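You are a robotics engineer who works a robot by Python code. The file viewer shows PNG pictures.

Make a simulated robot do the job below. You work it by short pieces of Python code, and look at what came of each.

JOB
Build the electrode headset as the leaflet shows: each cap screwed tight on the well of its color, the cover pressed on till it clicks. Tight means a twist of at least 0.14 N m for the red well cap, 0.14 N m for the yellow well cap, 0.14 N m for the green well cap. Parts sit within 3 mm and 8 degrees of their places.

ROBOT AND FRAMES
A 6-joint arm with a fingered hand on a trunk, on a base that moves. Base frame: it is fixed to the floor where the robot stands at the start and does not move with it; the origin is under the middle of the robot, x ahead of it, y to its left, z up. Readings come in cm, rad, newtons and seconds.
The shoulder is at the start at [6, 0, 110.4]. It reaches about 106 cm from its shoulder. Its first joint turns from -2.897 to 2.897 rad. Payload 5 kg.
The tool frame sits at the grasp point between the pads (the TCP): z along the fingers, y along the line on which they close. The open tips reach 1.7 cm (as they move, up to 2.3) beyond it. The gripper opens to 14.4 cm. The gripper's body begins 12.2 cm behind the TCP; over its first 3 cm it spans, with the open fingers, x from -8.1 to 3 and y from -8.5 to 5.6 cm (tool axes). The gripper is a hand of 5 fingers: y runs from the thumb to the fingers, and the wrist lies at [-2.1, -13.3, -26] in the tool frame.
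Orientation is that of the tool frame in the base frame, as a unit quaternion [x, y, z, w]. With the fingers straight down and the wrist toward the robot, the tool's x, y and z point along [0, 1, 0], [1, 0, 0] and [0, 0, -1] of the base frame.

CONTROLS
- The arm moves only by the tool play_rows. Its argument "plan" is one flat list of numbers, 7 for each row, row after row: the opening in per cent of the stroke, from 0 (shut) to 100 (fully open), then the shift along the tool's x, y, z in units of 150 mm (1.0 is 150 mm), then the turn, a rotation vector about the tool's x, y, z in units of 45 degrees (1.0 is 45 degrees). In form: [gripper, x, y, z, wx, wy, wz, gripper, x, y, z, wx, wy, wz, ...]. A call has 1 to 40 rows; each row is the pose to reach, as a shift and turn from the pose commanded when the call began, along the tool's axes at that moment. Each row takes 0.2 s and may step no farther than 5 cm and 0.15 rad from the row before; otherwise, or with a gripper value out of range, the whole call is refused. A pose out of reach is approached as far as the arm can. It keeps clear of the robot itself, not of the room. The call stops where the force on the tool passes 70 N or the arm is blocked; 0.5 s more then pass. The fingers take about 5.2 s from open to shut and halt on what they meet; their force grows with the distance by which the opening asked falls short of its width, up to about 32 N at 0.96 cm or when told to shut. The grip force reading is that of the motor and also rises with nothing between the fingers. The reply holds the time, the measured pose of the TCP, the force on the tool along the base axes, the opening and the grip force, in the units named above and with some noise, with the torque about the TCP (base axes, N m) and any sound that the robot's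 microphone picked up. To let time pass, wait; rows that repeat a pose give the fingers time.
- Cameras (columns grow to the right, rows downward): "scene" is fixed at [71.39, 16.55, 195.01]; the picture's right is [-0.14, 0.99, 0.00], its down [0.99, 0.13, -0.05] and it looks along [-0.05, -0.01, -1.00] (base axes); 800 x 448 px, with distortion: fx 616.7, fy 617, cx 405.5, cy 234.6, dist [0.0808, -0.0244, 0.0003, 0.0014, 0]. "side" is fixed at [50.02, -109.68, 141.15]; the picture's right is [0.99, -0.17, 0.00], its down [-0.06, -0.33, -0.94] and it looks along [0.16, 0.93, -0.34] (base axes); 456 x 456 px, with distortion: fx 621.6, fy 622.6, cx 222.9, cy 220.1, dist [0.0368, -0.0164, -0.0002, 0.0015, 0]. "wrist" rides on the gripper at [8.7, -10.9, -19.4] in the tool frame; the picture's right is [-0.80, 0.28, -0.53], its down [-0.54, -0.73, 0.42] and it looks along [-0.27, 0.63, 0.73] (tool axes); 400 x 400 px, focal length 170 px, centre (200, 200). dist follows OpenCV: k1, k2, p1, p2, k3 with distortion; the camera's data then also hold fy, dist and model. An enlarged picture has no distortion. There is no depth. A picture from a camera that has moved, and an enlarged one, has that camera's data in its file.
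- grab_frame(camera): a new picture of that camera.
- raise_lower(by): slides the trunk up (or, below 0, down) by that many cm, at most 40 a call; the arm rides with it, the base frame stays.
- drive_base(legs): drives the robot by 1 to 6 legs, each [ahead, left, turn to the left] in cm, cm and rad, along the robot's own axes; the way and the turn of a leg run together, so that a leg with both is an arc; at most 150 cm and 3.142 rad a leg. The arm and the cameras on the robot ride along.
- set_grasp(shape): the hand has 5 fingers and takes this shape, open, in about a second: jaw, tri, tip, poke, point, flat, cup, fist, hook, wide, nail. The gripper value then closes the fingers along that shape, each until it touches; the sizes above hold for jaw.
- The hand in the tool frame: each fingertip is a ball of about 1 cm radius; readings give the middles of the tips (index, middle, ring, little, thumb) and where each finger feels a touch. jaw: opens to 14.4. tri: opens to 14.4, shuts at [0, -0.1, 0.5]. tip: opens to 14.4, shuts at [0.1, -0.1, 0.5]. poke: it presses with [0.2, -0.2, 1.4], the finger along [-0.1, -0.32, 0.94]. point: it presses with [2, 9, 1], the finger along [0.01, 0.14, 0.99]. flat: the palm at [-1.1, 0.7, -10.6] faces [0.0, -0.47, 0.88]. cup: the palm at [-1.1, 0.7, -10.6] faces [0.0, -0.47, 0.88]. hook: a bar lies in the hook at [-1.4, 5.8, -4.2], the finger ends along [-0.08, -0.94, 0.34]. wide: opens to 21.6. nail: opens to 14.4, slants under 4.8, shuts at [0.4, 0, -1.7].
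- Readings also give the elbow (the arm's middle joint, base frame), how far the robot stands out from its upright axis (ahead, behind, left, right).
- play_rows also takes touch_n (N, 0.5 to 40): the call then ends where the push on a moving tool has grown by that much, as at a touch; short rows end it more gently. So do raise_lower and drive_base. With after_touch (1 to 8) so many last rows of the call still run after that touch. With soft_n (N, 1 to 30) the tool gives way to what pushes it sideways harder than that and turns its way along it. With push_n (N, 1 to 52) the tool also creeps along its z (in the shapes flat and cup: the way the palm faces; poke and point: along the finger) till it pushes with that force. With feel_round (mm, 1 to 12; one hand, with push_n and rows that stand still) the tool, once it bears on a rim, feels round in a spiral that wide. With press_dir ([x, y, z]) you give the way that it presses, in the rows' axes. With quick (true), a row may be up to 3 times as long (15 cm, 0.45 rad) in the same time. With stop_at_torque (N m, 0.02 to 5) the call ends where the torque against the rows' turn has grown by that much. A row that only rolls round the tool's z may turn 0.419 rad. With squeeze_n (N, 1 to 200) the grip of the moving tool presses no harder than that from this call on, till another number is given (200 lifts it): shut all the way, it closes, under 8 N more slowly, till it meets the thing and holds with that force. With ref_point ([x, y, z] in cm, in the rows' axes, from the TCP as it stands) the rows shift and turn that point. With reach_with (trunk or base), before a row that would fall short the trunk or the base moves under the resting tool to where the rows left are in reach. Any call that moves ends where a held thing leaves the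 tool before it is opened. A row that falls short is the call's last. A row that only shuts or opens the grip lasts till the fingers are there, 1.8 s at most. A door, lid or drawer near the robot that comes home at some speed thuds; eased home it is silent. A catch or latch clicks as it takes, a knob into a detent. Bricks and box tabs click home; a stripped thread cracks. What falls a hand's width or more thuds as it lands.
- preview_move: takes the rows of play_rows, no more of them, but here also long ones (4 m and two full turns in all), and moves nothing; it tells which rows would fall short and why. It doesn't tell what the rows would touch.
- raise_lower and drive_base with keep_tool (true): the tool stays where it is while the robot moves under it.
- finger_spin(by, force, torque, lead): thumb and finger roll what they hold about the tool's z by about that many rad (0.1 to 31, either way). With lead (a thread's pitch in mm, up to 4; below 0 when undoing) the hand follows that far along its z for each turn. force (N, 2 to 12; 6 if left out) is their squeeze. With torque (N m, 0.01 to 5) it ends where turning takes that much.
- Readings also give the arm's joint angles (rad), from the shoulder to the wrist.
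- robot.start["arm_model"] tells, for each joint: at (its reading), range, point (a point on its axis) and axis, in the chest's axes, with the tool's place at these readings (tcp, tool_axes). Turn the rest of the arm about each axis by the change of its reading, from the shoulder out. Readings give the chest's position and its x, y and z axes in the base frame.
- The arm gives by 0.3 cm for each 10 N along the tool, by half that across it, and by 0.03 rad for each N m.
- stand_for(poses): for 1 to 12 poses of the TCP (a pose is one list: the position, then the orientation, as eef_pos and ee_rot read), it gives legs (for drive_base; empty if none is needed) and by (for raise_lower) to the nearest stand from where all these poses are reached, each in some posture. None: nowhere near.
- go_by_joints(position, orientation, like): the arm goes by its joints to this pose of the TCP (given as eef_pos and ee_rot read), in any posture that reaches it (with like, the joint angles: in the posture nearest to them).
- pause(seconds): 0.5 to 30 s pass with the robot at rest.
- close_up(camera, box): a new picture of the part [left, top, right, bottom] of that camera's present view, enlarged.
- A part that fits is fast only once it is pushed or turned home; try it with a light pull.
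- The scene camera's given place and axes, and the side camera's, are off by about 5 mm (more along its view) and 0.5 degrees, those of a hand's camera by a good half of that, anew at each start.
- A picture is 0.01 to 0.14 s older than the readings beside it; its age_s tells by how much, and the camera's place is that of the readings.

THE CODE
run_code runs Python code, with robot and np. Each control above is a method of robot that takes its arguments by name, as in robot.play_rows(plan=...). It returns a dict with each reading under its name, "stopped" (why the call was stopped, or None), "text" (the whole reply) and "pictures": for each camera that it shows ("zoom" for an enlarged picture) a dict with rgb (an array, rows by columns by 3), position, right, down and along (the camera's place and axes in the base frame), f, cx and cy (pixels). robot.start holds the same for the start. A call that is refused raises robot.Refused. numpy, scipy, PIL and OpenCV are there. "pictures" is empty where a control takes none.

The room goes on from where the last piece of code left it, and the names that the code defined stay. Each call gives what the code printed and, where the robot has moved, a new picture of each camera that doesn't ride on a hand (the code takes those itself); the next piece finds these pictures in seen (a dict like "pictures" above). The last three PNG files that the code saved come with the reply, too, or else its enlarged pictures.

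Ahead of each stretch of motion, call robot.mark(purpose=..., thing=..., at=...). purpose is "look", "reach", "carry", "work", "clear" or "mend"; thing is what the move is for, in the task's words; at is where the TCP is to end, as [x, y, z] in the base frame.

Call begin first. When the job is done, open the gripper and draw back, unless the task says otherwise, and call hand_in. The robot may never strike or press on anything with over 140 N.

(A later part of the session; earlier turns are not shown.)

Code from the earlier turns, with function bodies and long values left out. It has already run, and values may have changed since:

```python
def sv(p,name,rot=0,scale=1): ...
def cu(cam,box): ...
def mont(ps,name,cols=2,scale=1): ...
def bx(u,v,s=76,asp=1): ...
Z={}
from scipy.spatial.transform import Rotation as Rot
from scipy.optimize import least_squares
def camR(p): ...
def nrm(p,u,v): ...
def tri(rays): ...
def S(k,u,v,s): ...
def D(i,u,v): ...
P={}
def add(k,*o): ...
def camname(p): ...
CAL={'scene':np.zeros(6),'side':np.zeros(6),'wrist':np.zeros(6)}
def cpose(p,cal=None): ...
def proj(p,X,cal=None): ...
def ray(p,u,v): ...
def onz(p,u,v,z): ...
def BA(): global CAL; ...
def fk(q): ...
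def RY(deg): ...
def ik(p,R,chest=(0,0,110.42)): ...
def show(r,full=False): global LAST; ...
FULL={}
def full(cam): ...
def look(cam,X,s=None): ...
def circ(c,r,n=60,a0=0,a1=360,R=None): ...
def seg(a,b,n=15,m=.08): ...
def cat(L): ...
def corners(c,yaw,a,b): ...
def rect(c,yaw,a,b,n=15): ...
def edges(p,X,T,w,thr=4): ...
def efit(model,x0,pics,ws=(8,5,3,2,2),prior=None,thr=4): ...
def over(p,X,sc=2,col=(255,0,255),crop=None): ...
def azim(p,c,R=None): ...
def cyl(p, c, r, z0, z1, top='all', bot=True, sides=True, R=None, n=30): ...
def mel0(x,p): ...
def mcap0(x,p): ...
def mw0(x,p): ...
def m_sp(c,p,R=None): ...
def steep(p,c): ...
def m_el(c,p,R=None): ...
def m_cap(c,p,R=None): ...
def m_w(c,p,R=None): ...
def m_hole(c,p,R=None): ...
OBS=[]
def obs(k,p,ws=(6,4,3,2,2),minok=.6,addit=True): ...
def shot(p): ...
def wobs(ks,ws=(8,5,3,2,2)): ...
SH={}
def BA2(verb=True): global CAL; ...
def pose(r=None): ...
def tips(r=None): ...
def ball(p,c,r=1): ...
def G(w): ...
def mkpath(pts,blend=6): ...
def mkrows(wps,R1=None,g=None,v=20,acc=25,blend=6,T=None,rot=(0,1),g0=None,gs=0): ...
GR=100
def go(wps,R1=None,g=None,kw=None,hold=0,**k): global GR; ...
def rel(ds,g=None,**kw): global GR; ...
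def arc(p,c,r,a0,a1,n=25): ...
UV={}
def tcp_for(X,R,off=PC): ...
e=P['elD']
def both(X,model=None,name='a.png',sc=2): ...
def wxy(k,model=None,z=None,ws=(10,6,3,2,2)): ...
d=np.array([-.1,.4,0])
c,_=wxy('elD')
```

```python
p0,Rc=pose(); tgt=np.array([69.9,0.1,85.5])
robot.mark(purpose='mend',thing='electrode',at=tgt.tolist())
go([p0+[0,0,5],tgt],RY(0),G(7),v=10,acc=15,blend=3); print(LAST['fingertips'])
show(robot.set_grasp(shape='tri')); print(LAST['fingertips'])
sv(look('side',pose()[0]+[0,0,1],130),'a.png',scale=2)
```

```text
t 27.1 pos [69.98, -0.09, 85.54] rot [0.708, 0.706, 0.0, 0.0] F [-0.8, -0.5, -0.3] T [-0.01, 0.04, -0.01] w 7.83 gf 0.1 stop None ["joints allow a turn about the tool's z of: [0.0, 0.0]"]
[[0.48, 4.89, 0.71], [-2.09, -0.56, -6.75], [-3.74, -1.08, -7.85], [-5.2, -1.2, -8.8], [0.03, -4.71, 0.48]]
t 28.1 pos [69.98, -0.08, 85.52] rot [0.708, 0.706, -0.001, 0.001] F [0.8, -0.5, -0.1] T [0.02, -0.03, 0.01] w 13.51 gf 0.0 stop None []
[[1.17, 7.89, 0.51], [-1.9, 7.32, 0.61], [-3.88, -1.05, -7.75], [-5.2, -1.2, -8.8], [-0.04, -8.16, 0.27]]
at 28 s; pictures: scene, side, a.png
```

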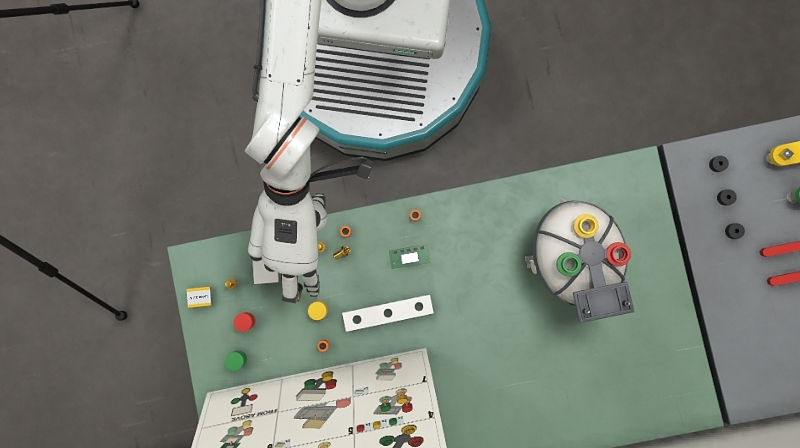

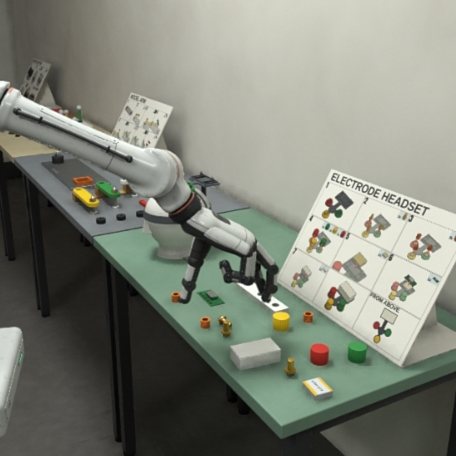

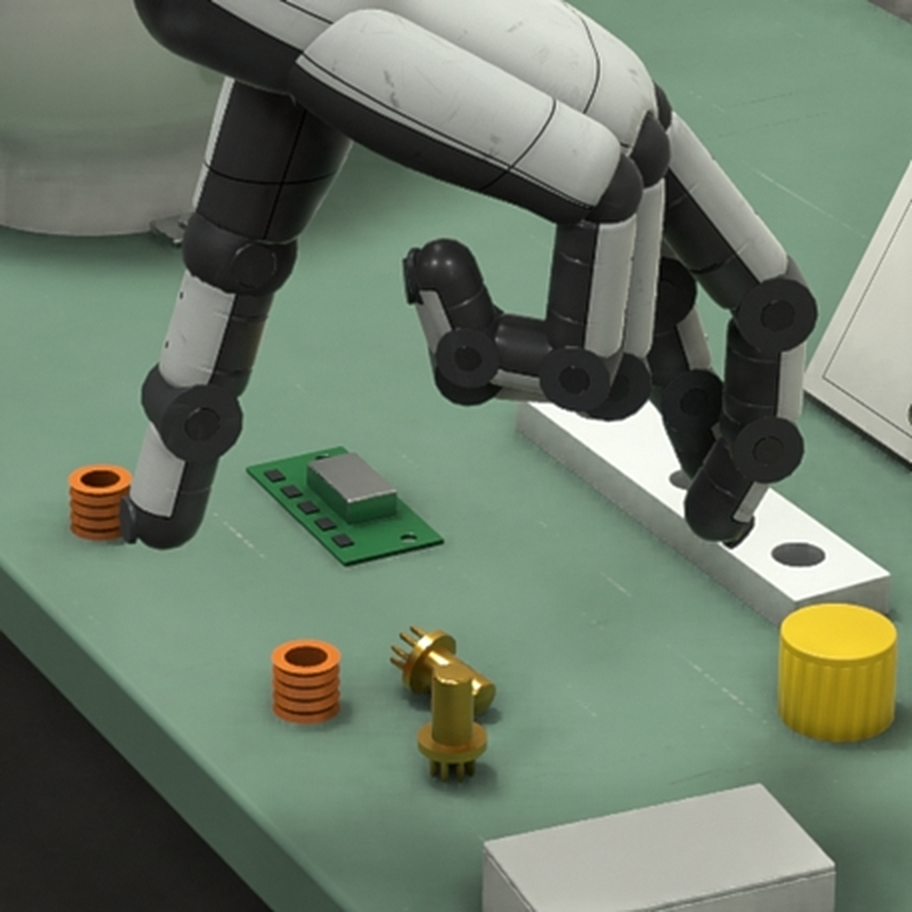

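```python
p0,Rc=pose()
a=look('scene',p0+Rc@[0,5,-5]); b=look('wrist',p0+Rc@[0,6,-4],80); c_=look('side',p0+Rc@[0,5,-4],60)
sv(a,'a.png',scale=1.5); mont([b,c_],'b.png',scale=2)
Z['ly_sc']=look('scene',[70,4,77]); Z['ly_si']=look('side',[70,4,77]); sv(Z['ly_sc'],'c.png',scale=1.5)
```

```text
at 28 s; pictures: a.png, b.png, c.png
```

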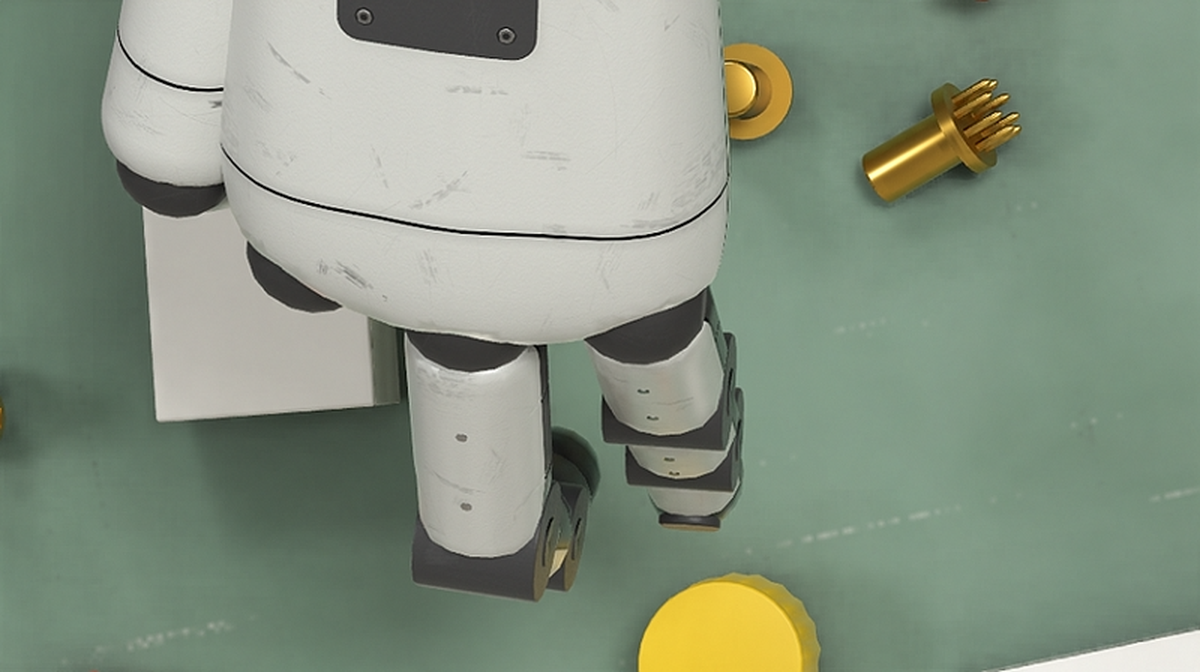

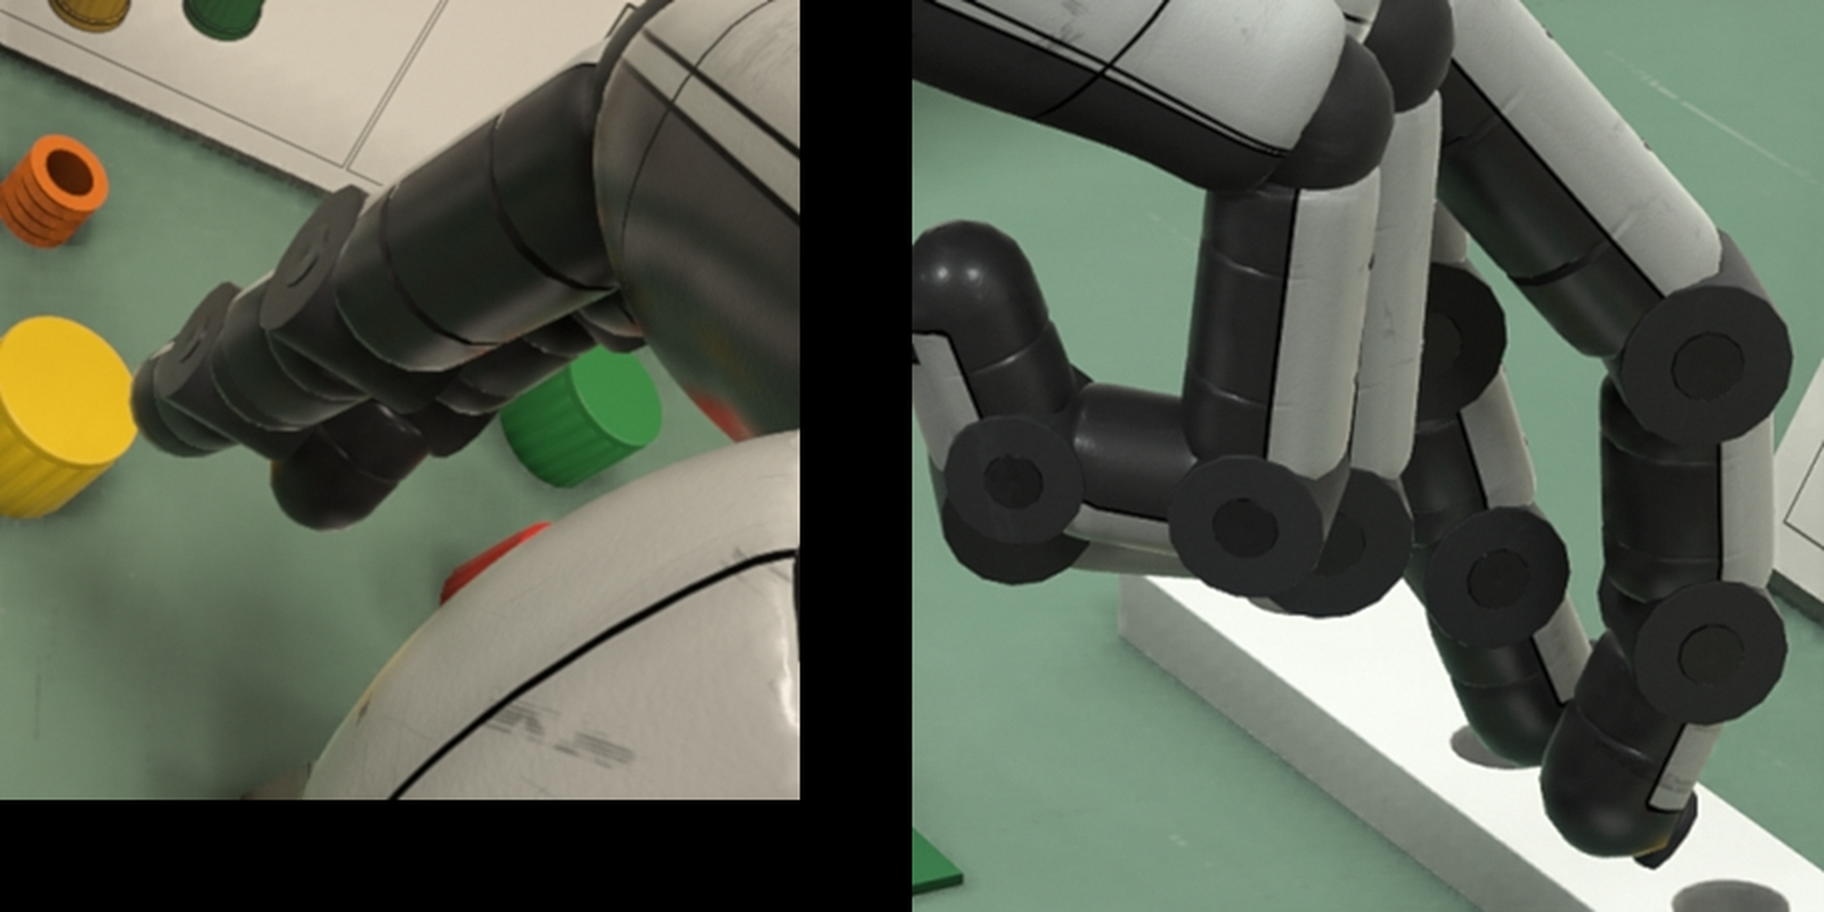

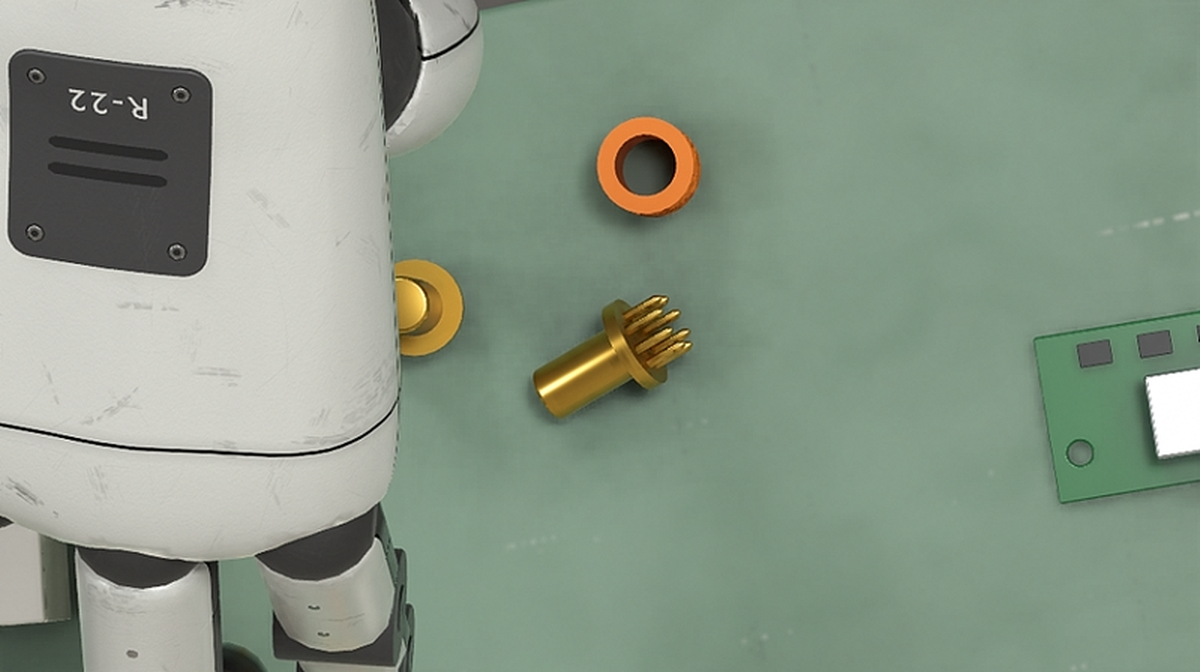

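```python
robot.mark(purpose='reach',thing='electrode',at=[69.9,0.4,79.3])
def grip(g,n=1,**kw):
    global GR
    GR=g; r=show(robot.play_rows(plan=[float(g),0,0,0,0,0,0]*n,**kw)); print(r['fingertips']); return r
go([[69.95,0.4,83.0]],RY(0),G(3.0),T=4.2); print(LAST['fingertips'])
ps=both(pose()[0],None)
```

```text
t 34.6 pos [69.95, 0.35, 83.11] rot [0.708, 0.706, -0.001, 0.001] F [-0.2, 0.3, -0.4] T [-0.05, -0.04, 0.0] w 2.97 gf 0.1 stop None ["joints allow a turn about the tool's z of: [0.0, 0.0]"]
[[1.18, 2.52, 0.64], [-1.23, 2.47, 0.53], [-3.88, -1.05, -7.75], [-5.2, -1.2, -8.8], [0.02, -2.6, 0.4]]
at 35 s; pictures: scene, side, a.png
```

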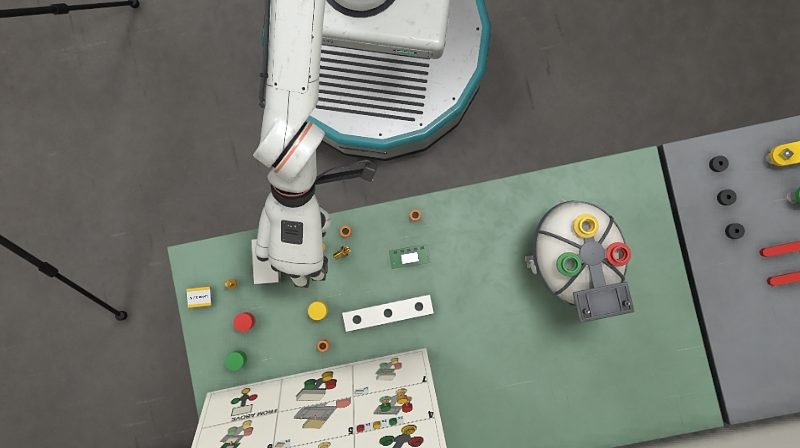

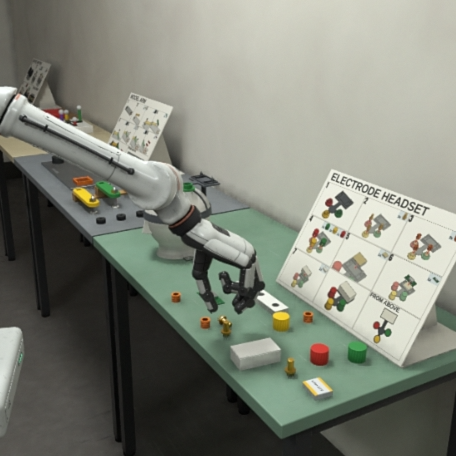

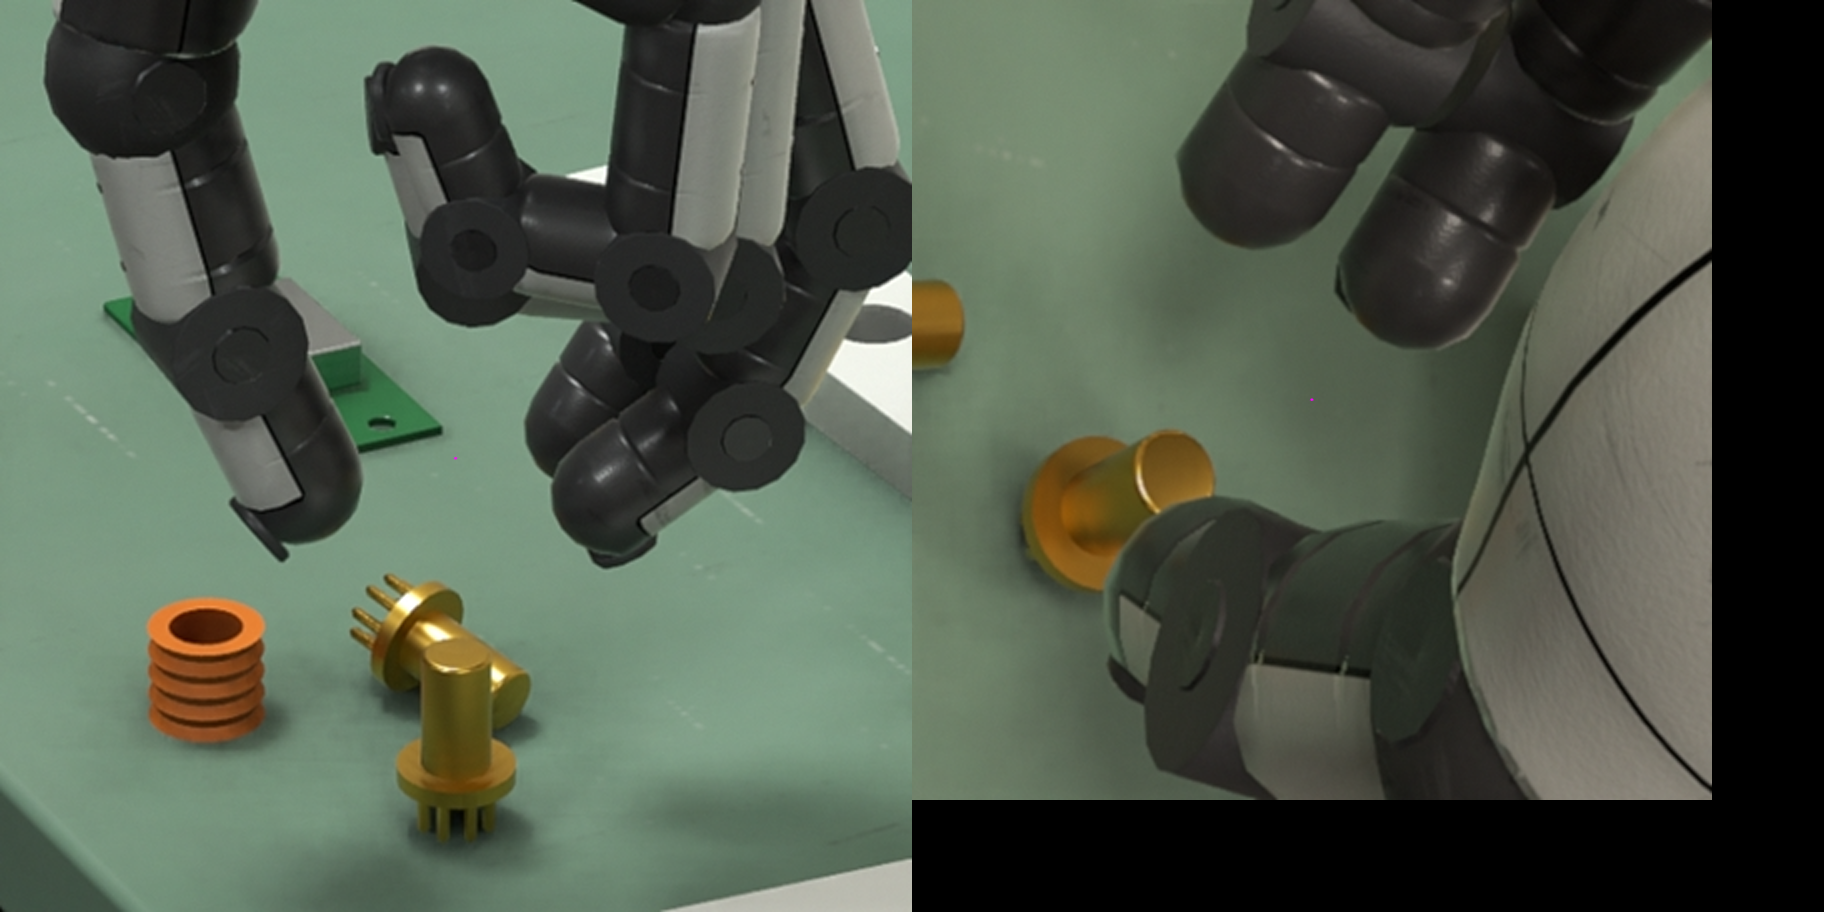

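```python
c,_=wxy('elB'); print(obs('elB',look('side',P['elB']),addit=False))
e=P['elB']; R=RY(0); tgt=tcp_for((e+c)/2-[0,0,.55],R,np.array([-.02,.24,.29])); print(tgt)
robot.mark(purpose='reach',thing='electrode',at=tgt.tolist())
go([tgt],R,G(2.0),v=5,acc=8); print(LAST['fingertips'],LAST['joint angles'])
c,_=wxy('elB'); ps=both(e-[0,0,1],lambda p:m_el(c,p))
```

```text
elB wrist [70.02   0.195 79.579] d [0.084 0.084 0.   ] tool [-0.145  0.07   3.531] 0.25 0.72
('elB', 'side', [-0.0, 0.01], 0.22, 0.97, True)
[69.738  0.173 79.319]
t 36.3 pos [69.86, 0.36, 79.24] rot [0.704, 0.71, 0.0, -0.003] F [-0.1, 0.3, 0.0] T [-0.02, 0.01, -0.03] w 2.0 gf 0.0 stop None ["joints allow a turn about the tool's z of: [0.0, 0.0]"]
[[1.21, 2.0, 0.63], [-1.18, 2.01, 0.5], [-3.7, -0.94, -7.96], [-5.2, -1.2, -8.8], [0.06, -2.08, 0.44]] [0.049, 0.052, 0.0, 2.124, 0.031, 0.375, -0.257]
elB wrist [69.935  0.222 79.579] d [-0.001  0.111  0.   ] tool [-0.138  0.073 -0.34 ] 0.26 0.62
at 36 s; pictures: scene, side, a.png
```

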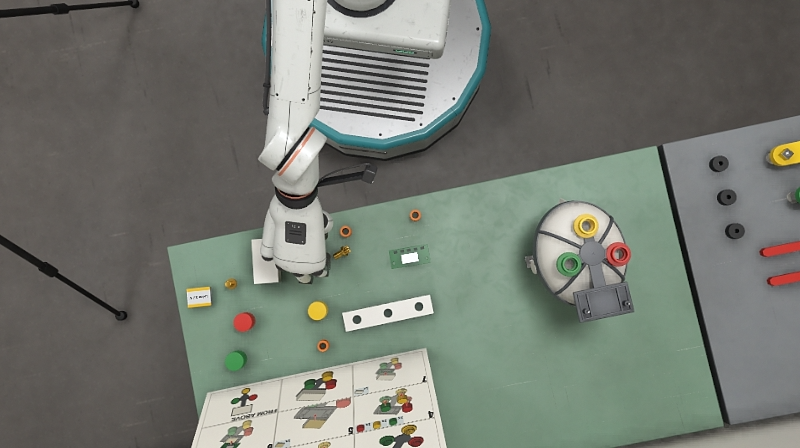

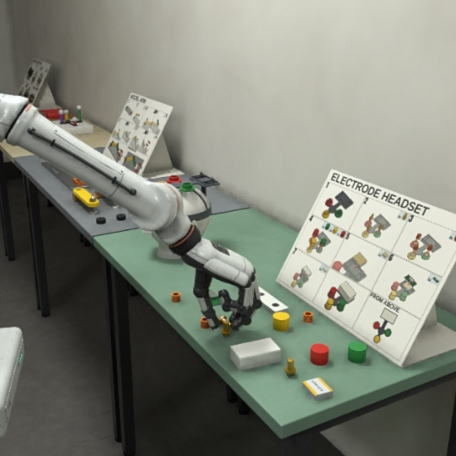

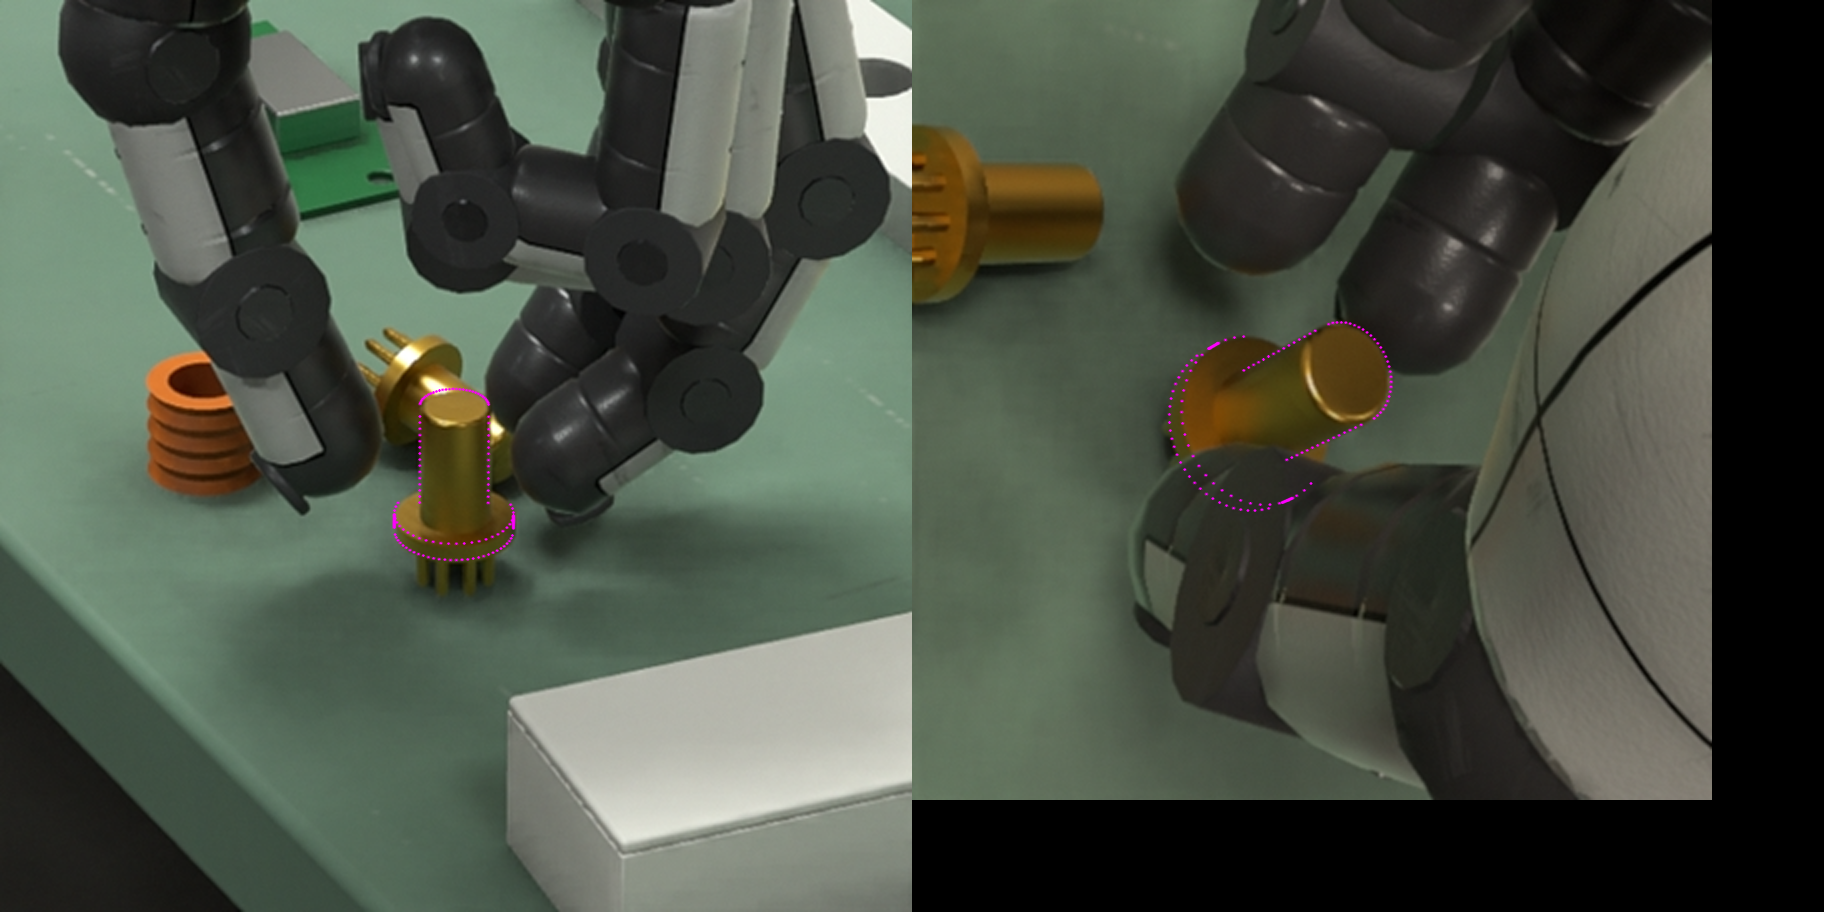

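```python
d=np.array([-.15,-.11,0.03])
rel([d*.4,d*.8,d],G(1.5)); print(LAST['fingertips'],LAST['joint angles'])
c,_=wxy('elB'); ps=both(e-[0,0,1],lambda p:m_el(c,p))
```

```text
t 37.4 pos [69.72, 0.18, 79.21] rot [0.704, 0.71, 0.002, -0.003] F [-0.2, -0.3, -0.5] T [-0.03, -0.03, 0.01] w 1.61 gf 0.0 stop None ["joints allow a turn about the tool's z of: [0.0, 0.0]"]
[[1.14, 1.76, 0.58], [-1.16, 1.67, 0.48], [-3.7, -0.94, -7.96], [-5.2, -1.2, -8.8], [-0.05, -1.78, 0.36]] [0.054, 0.049, 0.0, 2.129, 0.042, 0.374, -0.269]
elB wrist [69.743  0.193 79.579] d [-0.193  0.082  0.   ] tool [ 0.015  0.023 -0.369] 0.25 0.65
at 37 s; pictures: scene, side, a.png
```

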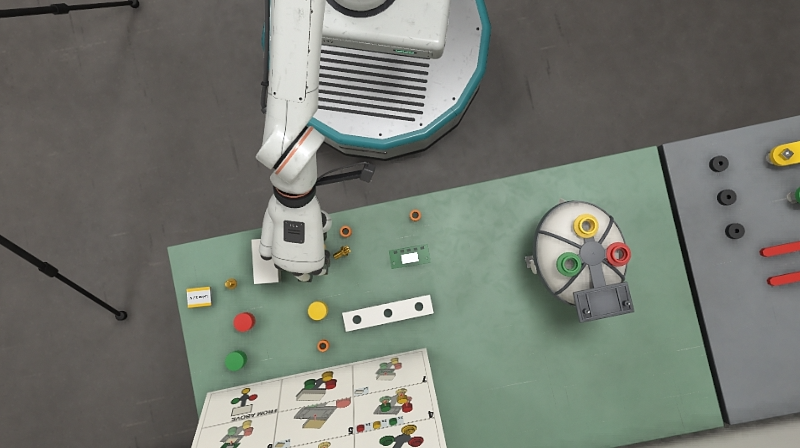

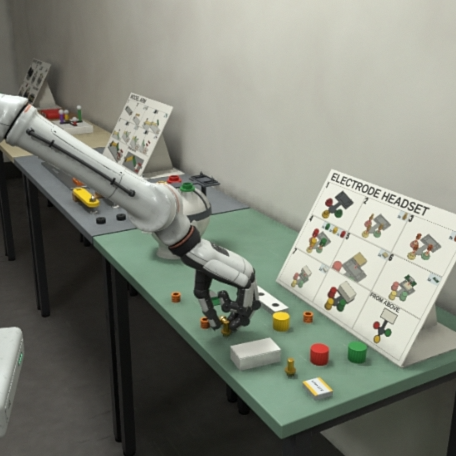

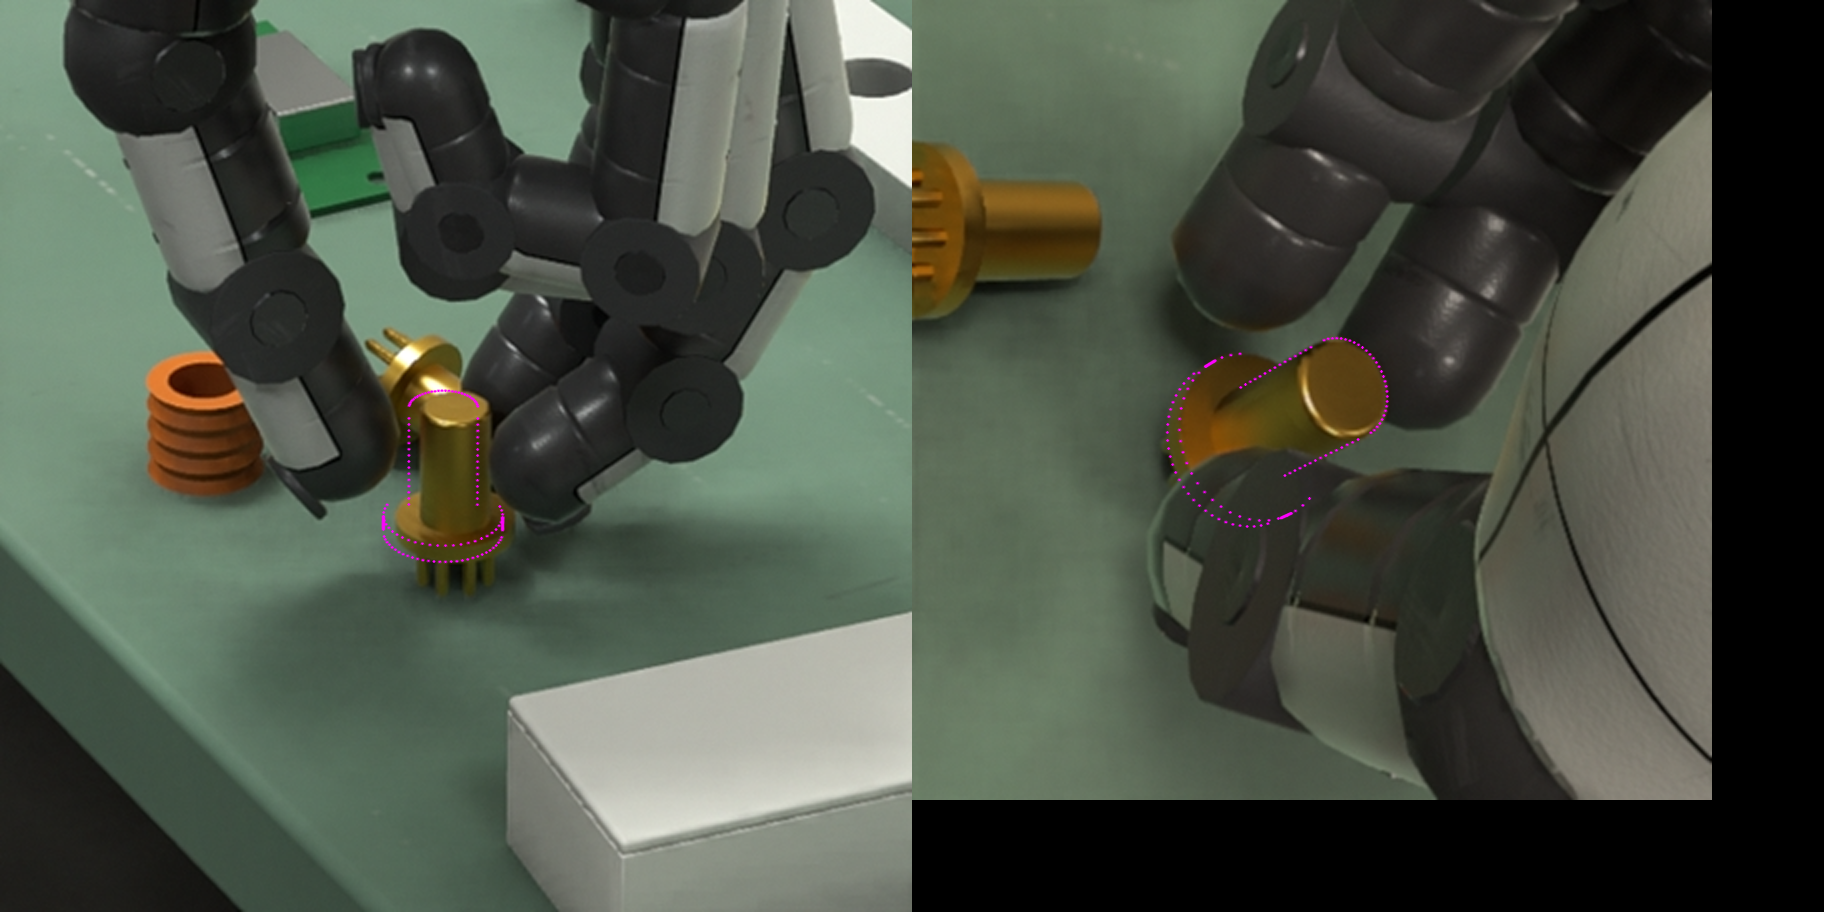

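```python
SHN=np.array([.08,.08,.08,.002,.002,.002])
def cpose(p,cal=None):
    cn=camname(p); c=(cal or CAL)[cn]
    if cn=='wrist' and cal is None: c=c+SH.get(shot(p),0)
    if '_R' not in p: p['_R']=camR(p)
    R=p['_R']; return np.array(p['position'])+R@c[:3], R@Rot.from_rotvec(c[3:]).as_matrix()
def truepose(p=None):
    p=p or FULL['wrist']; o0,Ra=cpose(p,CAL); o1,Rb=cpose(p); p0,Rc=pose(); D_=Rb@Ra.T
    return o1+D_@(p0-o0),D_@Rc
def fix(ks,minok=.6,keep=True):
    global TP
    n0=len(OBS); out=[]
    for k in ks:
        uv=proj(full('wrist'),P[k])
        if uv.min()<4 or uv.max()>396: continue
        o=obs(k,look('wrist',P[k]),ws=(12,8,5,3,2,2),minok=minok)
        if o and not o[-1]: out.append((k,*o[3:5]))
    O=OBS[n0:]; key=shot(O[-1]['p'])
    def res(x):
        SH[key]=x; return np.r_[np.concatenate([(proj(o['p'],P[o['k']],{'wrist':CAL['wrist']+x})-o['uv'])/.5 for o in O]),x/SHN]
    s=least_squares(res,np.zeros(6),loss='soft_l1',f_scale=1.5,x_scale=SHN); r=res(s.x)[:-6].reshape(-1,2)*.5
    del OBS[n0:]
    if keep: OBS.extend([o for o,e in zip(O,r) if np.linalg.norm(e)<3])
    TP=truepose(); print('fix',{o['k']:round(float(np.linalg.norm(e)),1) for o,e in zip(O,r)},'bad',out,'true',TP[0],'d',TP[0]-pose()[0],'drot',Rot.from_matrix(TP[1]@pose()[1].T).as_rotvec()*1e3)
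    return TP
fix(['spA','spB','elB','board','shield','h1','h2','h3'])
s=BA2(); TP=truepose(); print(TP[0]-pose()[0],(P['elB']-TP[0])@TP[1]); print(SH)
```

```text
fix {'spB': 0.5, 'elB': 0.3, 'shield': 0.7, 'h1': 0.1, 'h2': 0.2, 'h3': 0.3} bad [('board', 0.31, 0.57)] true [69.903  0.104 79.232] d [ 0.183 -0.076  0.022] drot [-0.925 -3.44   1.195]
rms 0.77 sd [0.1   0.107 0.097] moved [-0.038  0.013 -0.025] [-0.017 -0.017 -0.034] wrist [ 0.043  0.026  0.483  0.656  0.035 -1.98 ]
[ 0.137 -0.057  0.037] [-0.003  0.05  -0.305]
{(np.float64(41.95), np.float64(18.39), np.float64(139.36)): array([-0.01 , -0.006, -0.013, -0.002,  0.   ,  0.001]), (np.float64(50.71), np.float64(18.4), np.float64(119.51)): array([-0.006, -0.006,  0.008,  0.001, -0.001, -0.002]), (np.float64(53.15), np.float64(19.08), np.float64(102.08)): array([-0.02 ,  0.033, -0.034, -0.001, -0.001,  0.   ]), (np.float64(58.44), np.float64(8.61), np.float64(98.69)): array([ 0.068, -0.041,  0.064,  0.002,  0.002, -0.001])}
at 37 s; pictures: 258_zoom.png, 261_zoom.png, 264_zoom.png
```

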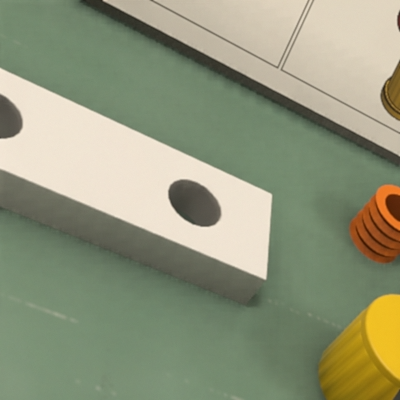

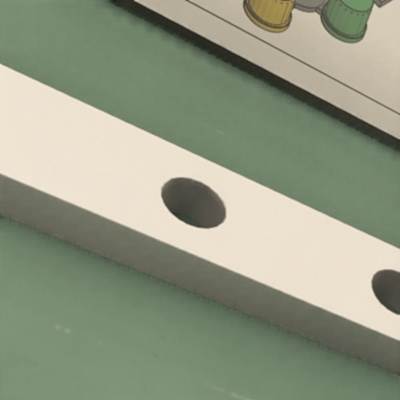

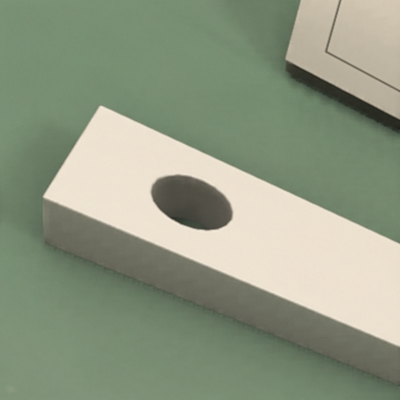

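```python
def balls(show_='a.png',X=None):
    p0,Rc=truepose(); ft=np.array(LAST['fingertips']); out={}
    ps=look('side',p0-[0,0,1]); pw=look('wrist',p0-[0,0,1]); pts={0:[],1:[]}
    for nm,i,r_,sa,wa in [('thumb',4,1.05,(-30,95),(150,280)),('index',0,.95,(170,230),(60,200)),('middle',1,.95,(100,220),(20,110))]:
        c0=p0+Rc@(ft[i]+[0,.1 if i==4 else -.1,-.25])
        m=lambda x,p:arc(p,x,r_,*(sa if p is ps else wa))
        x,e,ok=efit(m,c0,[ps,pw],ws=(10,6,3,2,2),prior=np.array([1,1,1.])); out[nm]=(x-p0)@Rc; print(nm,out[nm],round(e,2),ok)
        pts[0].append(m(x,ps)[0]); pts[1].append(m(x,pw)[0])
    mont([over(p,np.vstack(pts[j]+([X(p)[0]] if X else [])),2) for j,p in enumerate((ps,pw))],show_); return out
b=balls(X=lambda p:m_el(P['elB'],p))
```

```text
thumb [ 0.014 -1.572 -0.046] 0.32 0.4
index [1.377 1.372 0.366] 0.4 0.88
middle [-1.014  1.334  0.252] 0.25 1.0
at 37 s; pictures: a.png
```

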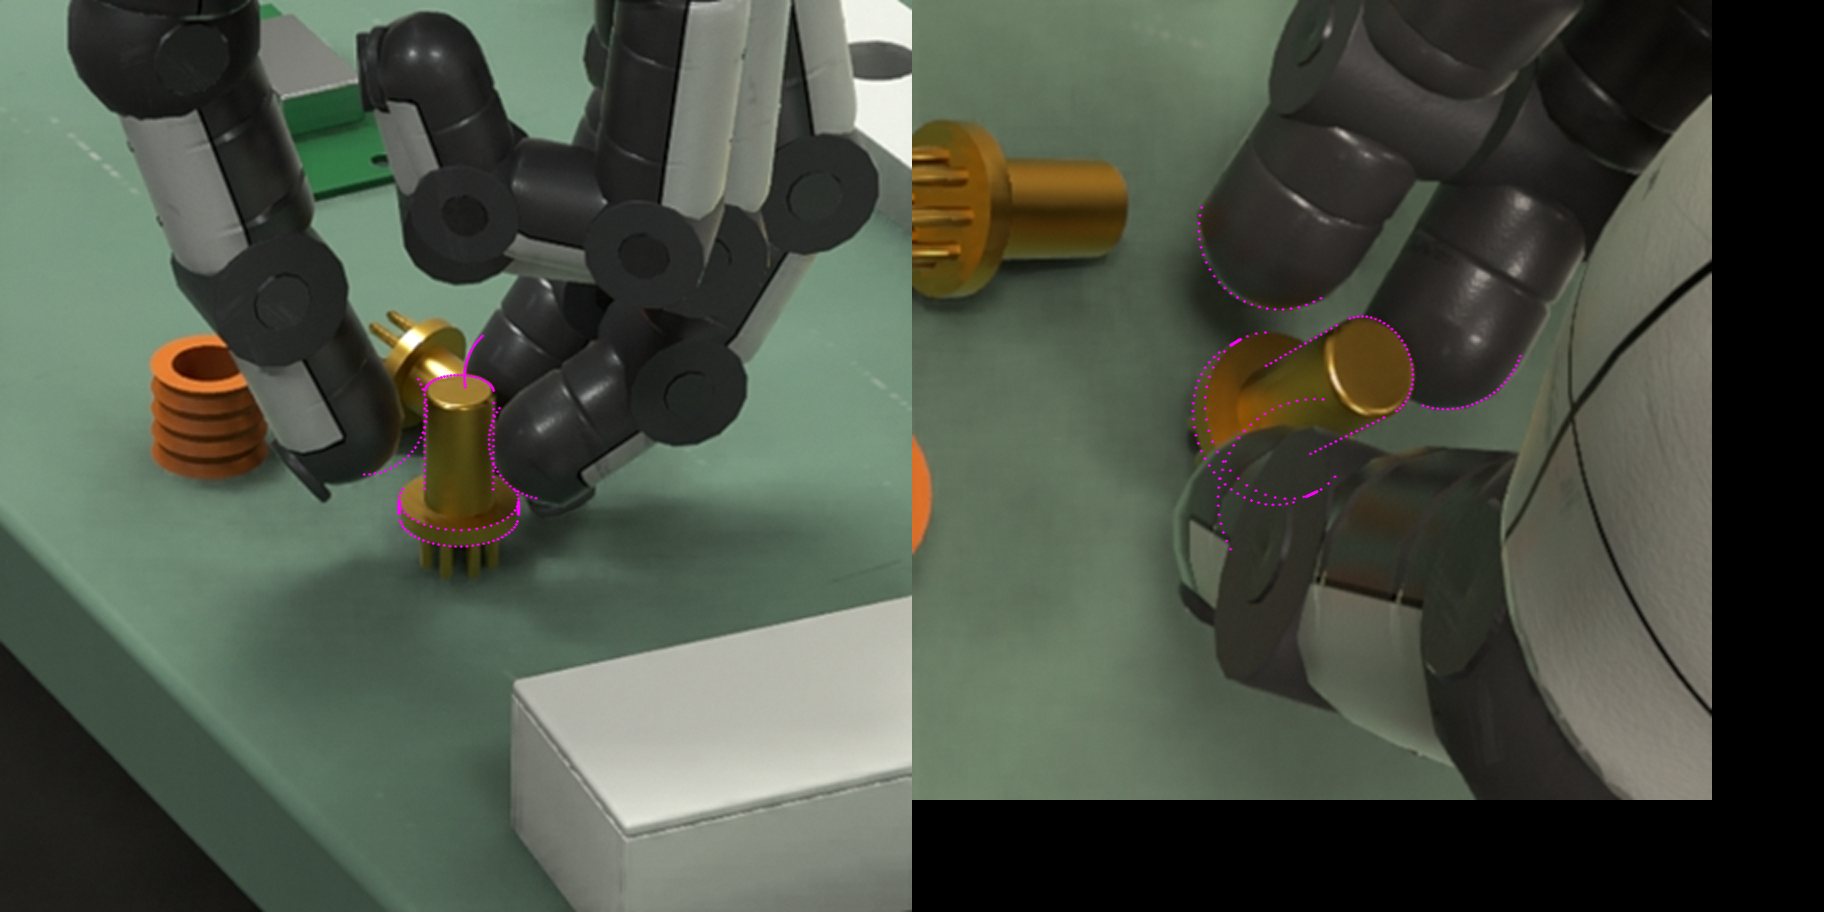

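```python
rd=[([52.97,9.73,120.19],[.707,.707,-.001,0]),([61.65,9.81,99.98],[.707,.707,-.002,.001]),([64.83,11.55,82.7],[.677,.736,0,-.001]),(LAST['eef_pos'],LAST['ee_rot'])]
pp={shot(o['p']):o['p'] for o in OBS if camname(o['p'])=='wrist'}
Ms=[]
for (a,q),k in zip(rd,pp):
    Rq=Rot.from_quat(q).as_matrix(); Ms.append(Rq.T@camR(pp[k])); print((np.array(k)-a)@Rq,Ms[-1].T.ravel())
MR=Rot.from_matrix(Ms).mean().as_matrix(); MP=np.array([8.7,-10.9,-19.4])
def toolfromcam(p,corr=True):
    R=camR(p); o=np.array(p['position']); x=SH.get(shot(p),np.zeros(6)) if corr else np.zeros(6)
    o=o+R@x[:3]; R=R@Rot.from_rotvec(x[3:]).as_matrix(); Rt=R@MR.T; return o-Rt@MP,Rt
def truepose(p=None): return toolfromcam(p or FULL['wrist'])
def rpose(r=None):
    r=r or LAST; return np.array(r['eef_pos']),Rot.from_quat(r['ee_rot']).as_matrix()
def toolpic(p):
    q={k:p[k] for k in('f','cx','cy','rgb')}; q.update(position=MP,right=MR[:,0],down=MR[:,1],along=MR[:,2]); return q
TP=truepose(); print(TP[0],(P['elB']-TP[0])@TP[1])
b=balls(X=lambda p:m_el(P['elB'],p))
p9,R9=truepose(UV['wi'][0])
for k in 'it':
    x,e_=tri([ray(UV[c+k][0],*UV[c+k][1]) for c in 'sw']); print(k,(x-p9)@R9,e_[0])
```

```text
[  8.633 -11.047 -19.167] [-0.796  0.284 -0.534 -0.543 -0.725  0.424 -0.267  0.628  0.731]
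[  8.507 -10.968 -19.551] [-0.798  0.282 -0.532 -0.54  -0.727  0.425 -0.267  0.626  0.732]
[  8.506 -11.038 -19.353] [-0.795  0.284 -0.536 -0.544 -0.725  0.424 -0.268  0.628  0.731]
[  8.663 -11.235 -19.404] [-0.798  0.284 -0.532 -0.54  -0.728  0.422 -0.267  0.624  0.734]
[69.464  0.097 79.211] [ 0.021  0.442 -0.342]
thumb [-0.121 -1.6   -0.053] 0.24 0.78
index [1.066 1.617 0.409] 0.46 0.48
middle [-1.025  1.772  0.242] 0.31 1.0
i [0.349 2.637 0.329] 0.017034970924500008
t [ 0.193 -2.583  0.252] 0.01810716735285238
at 37 s; pictures: a.png
```

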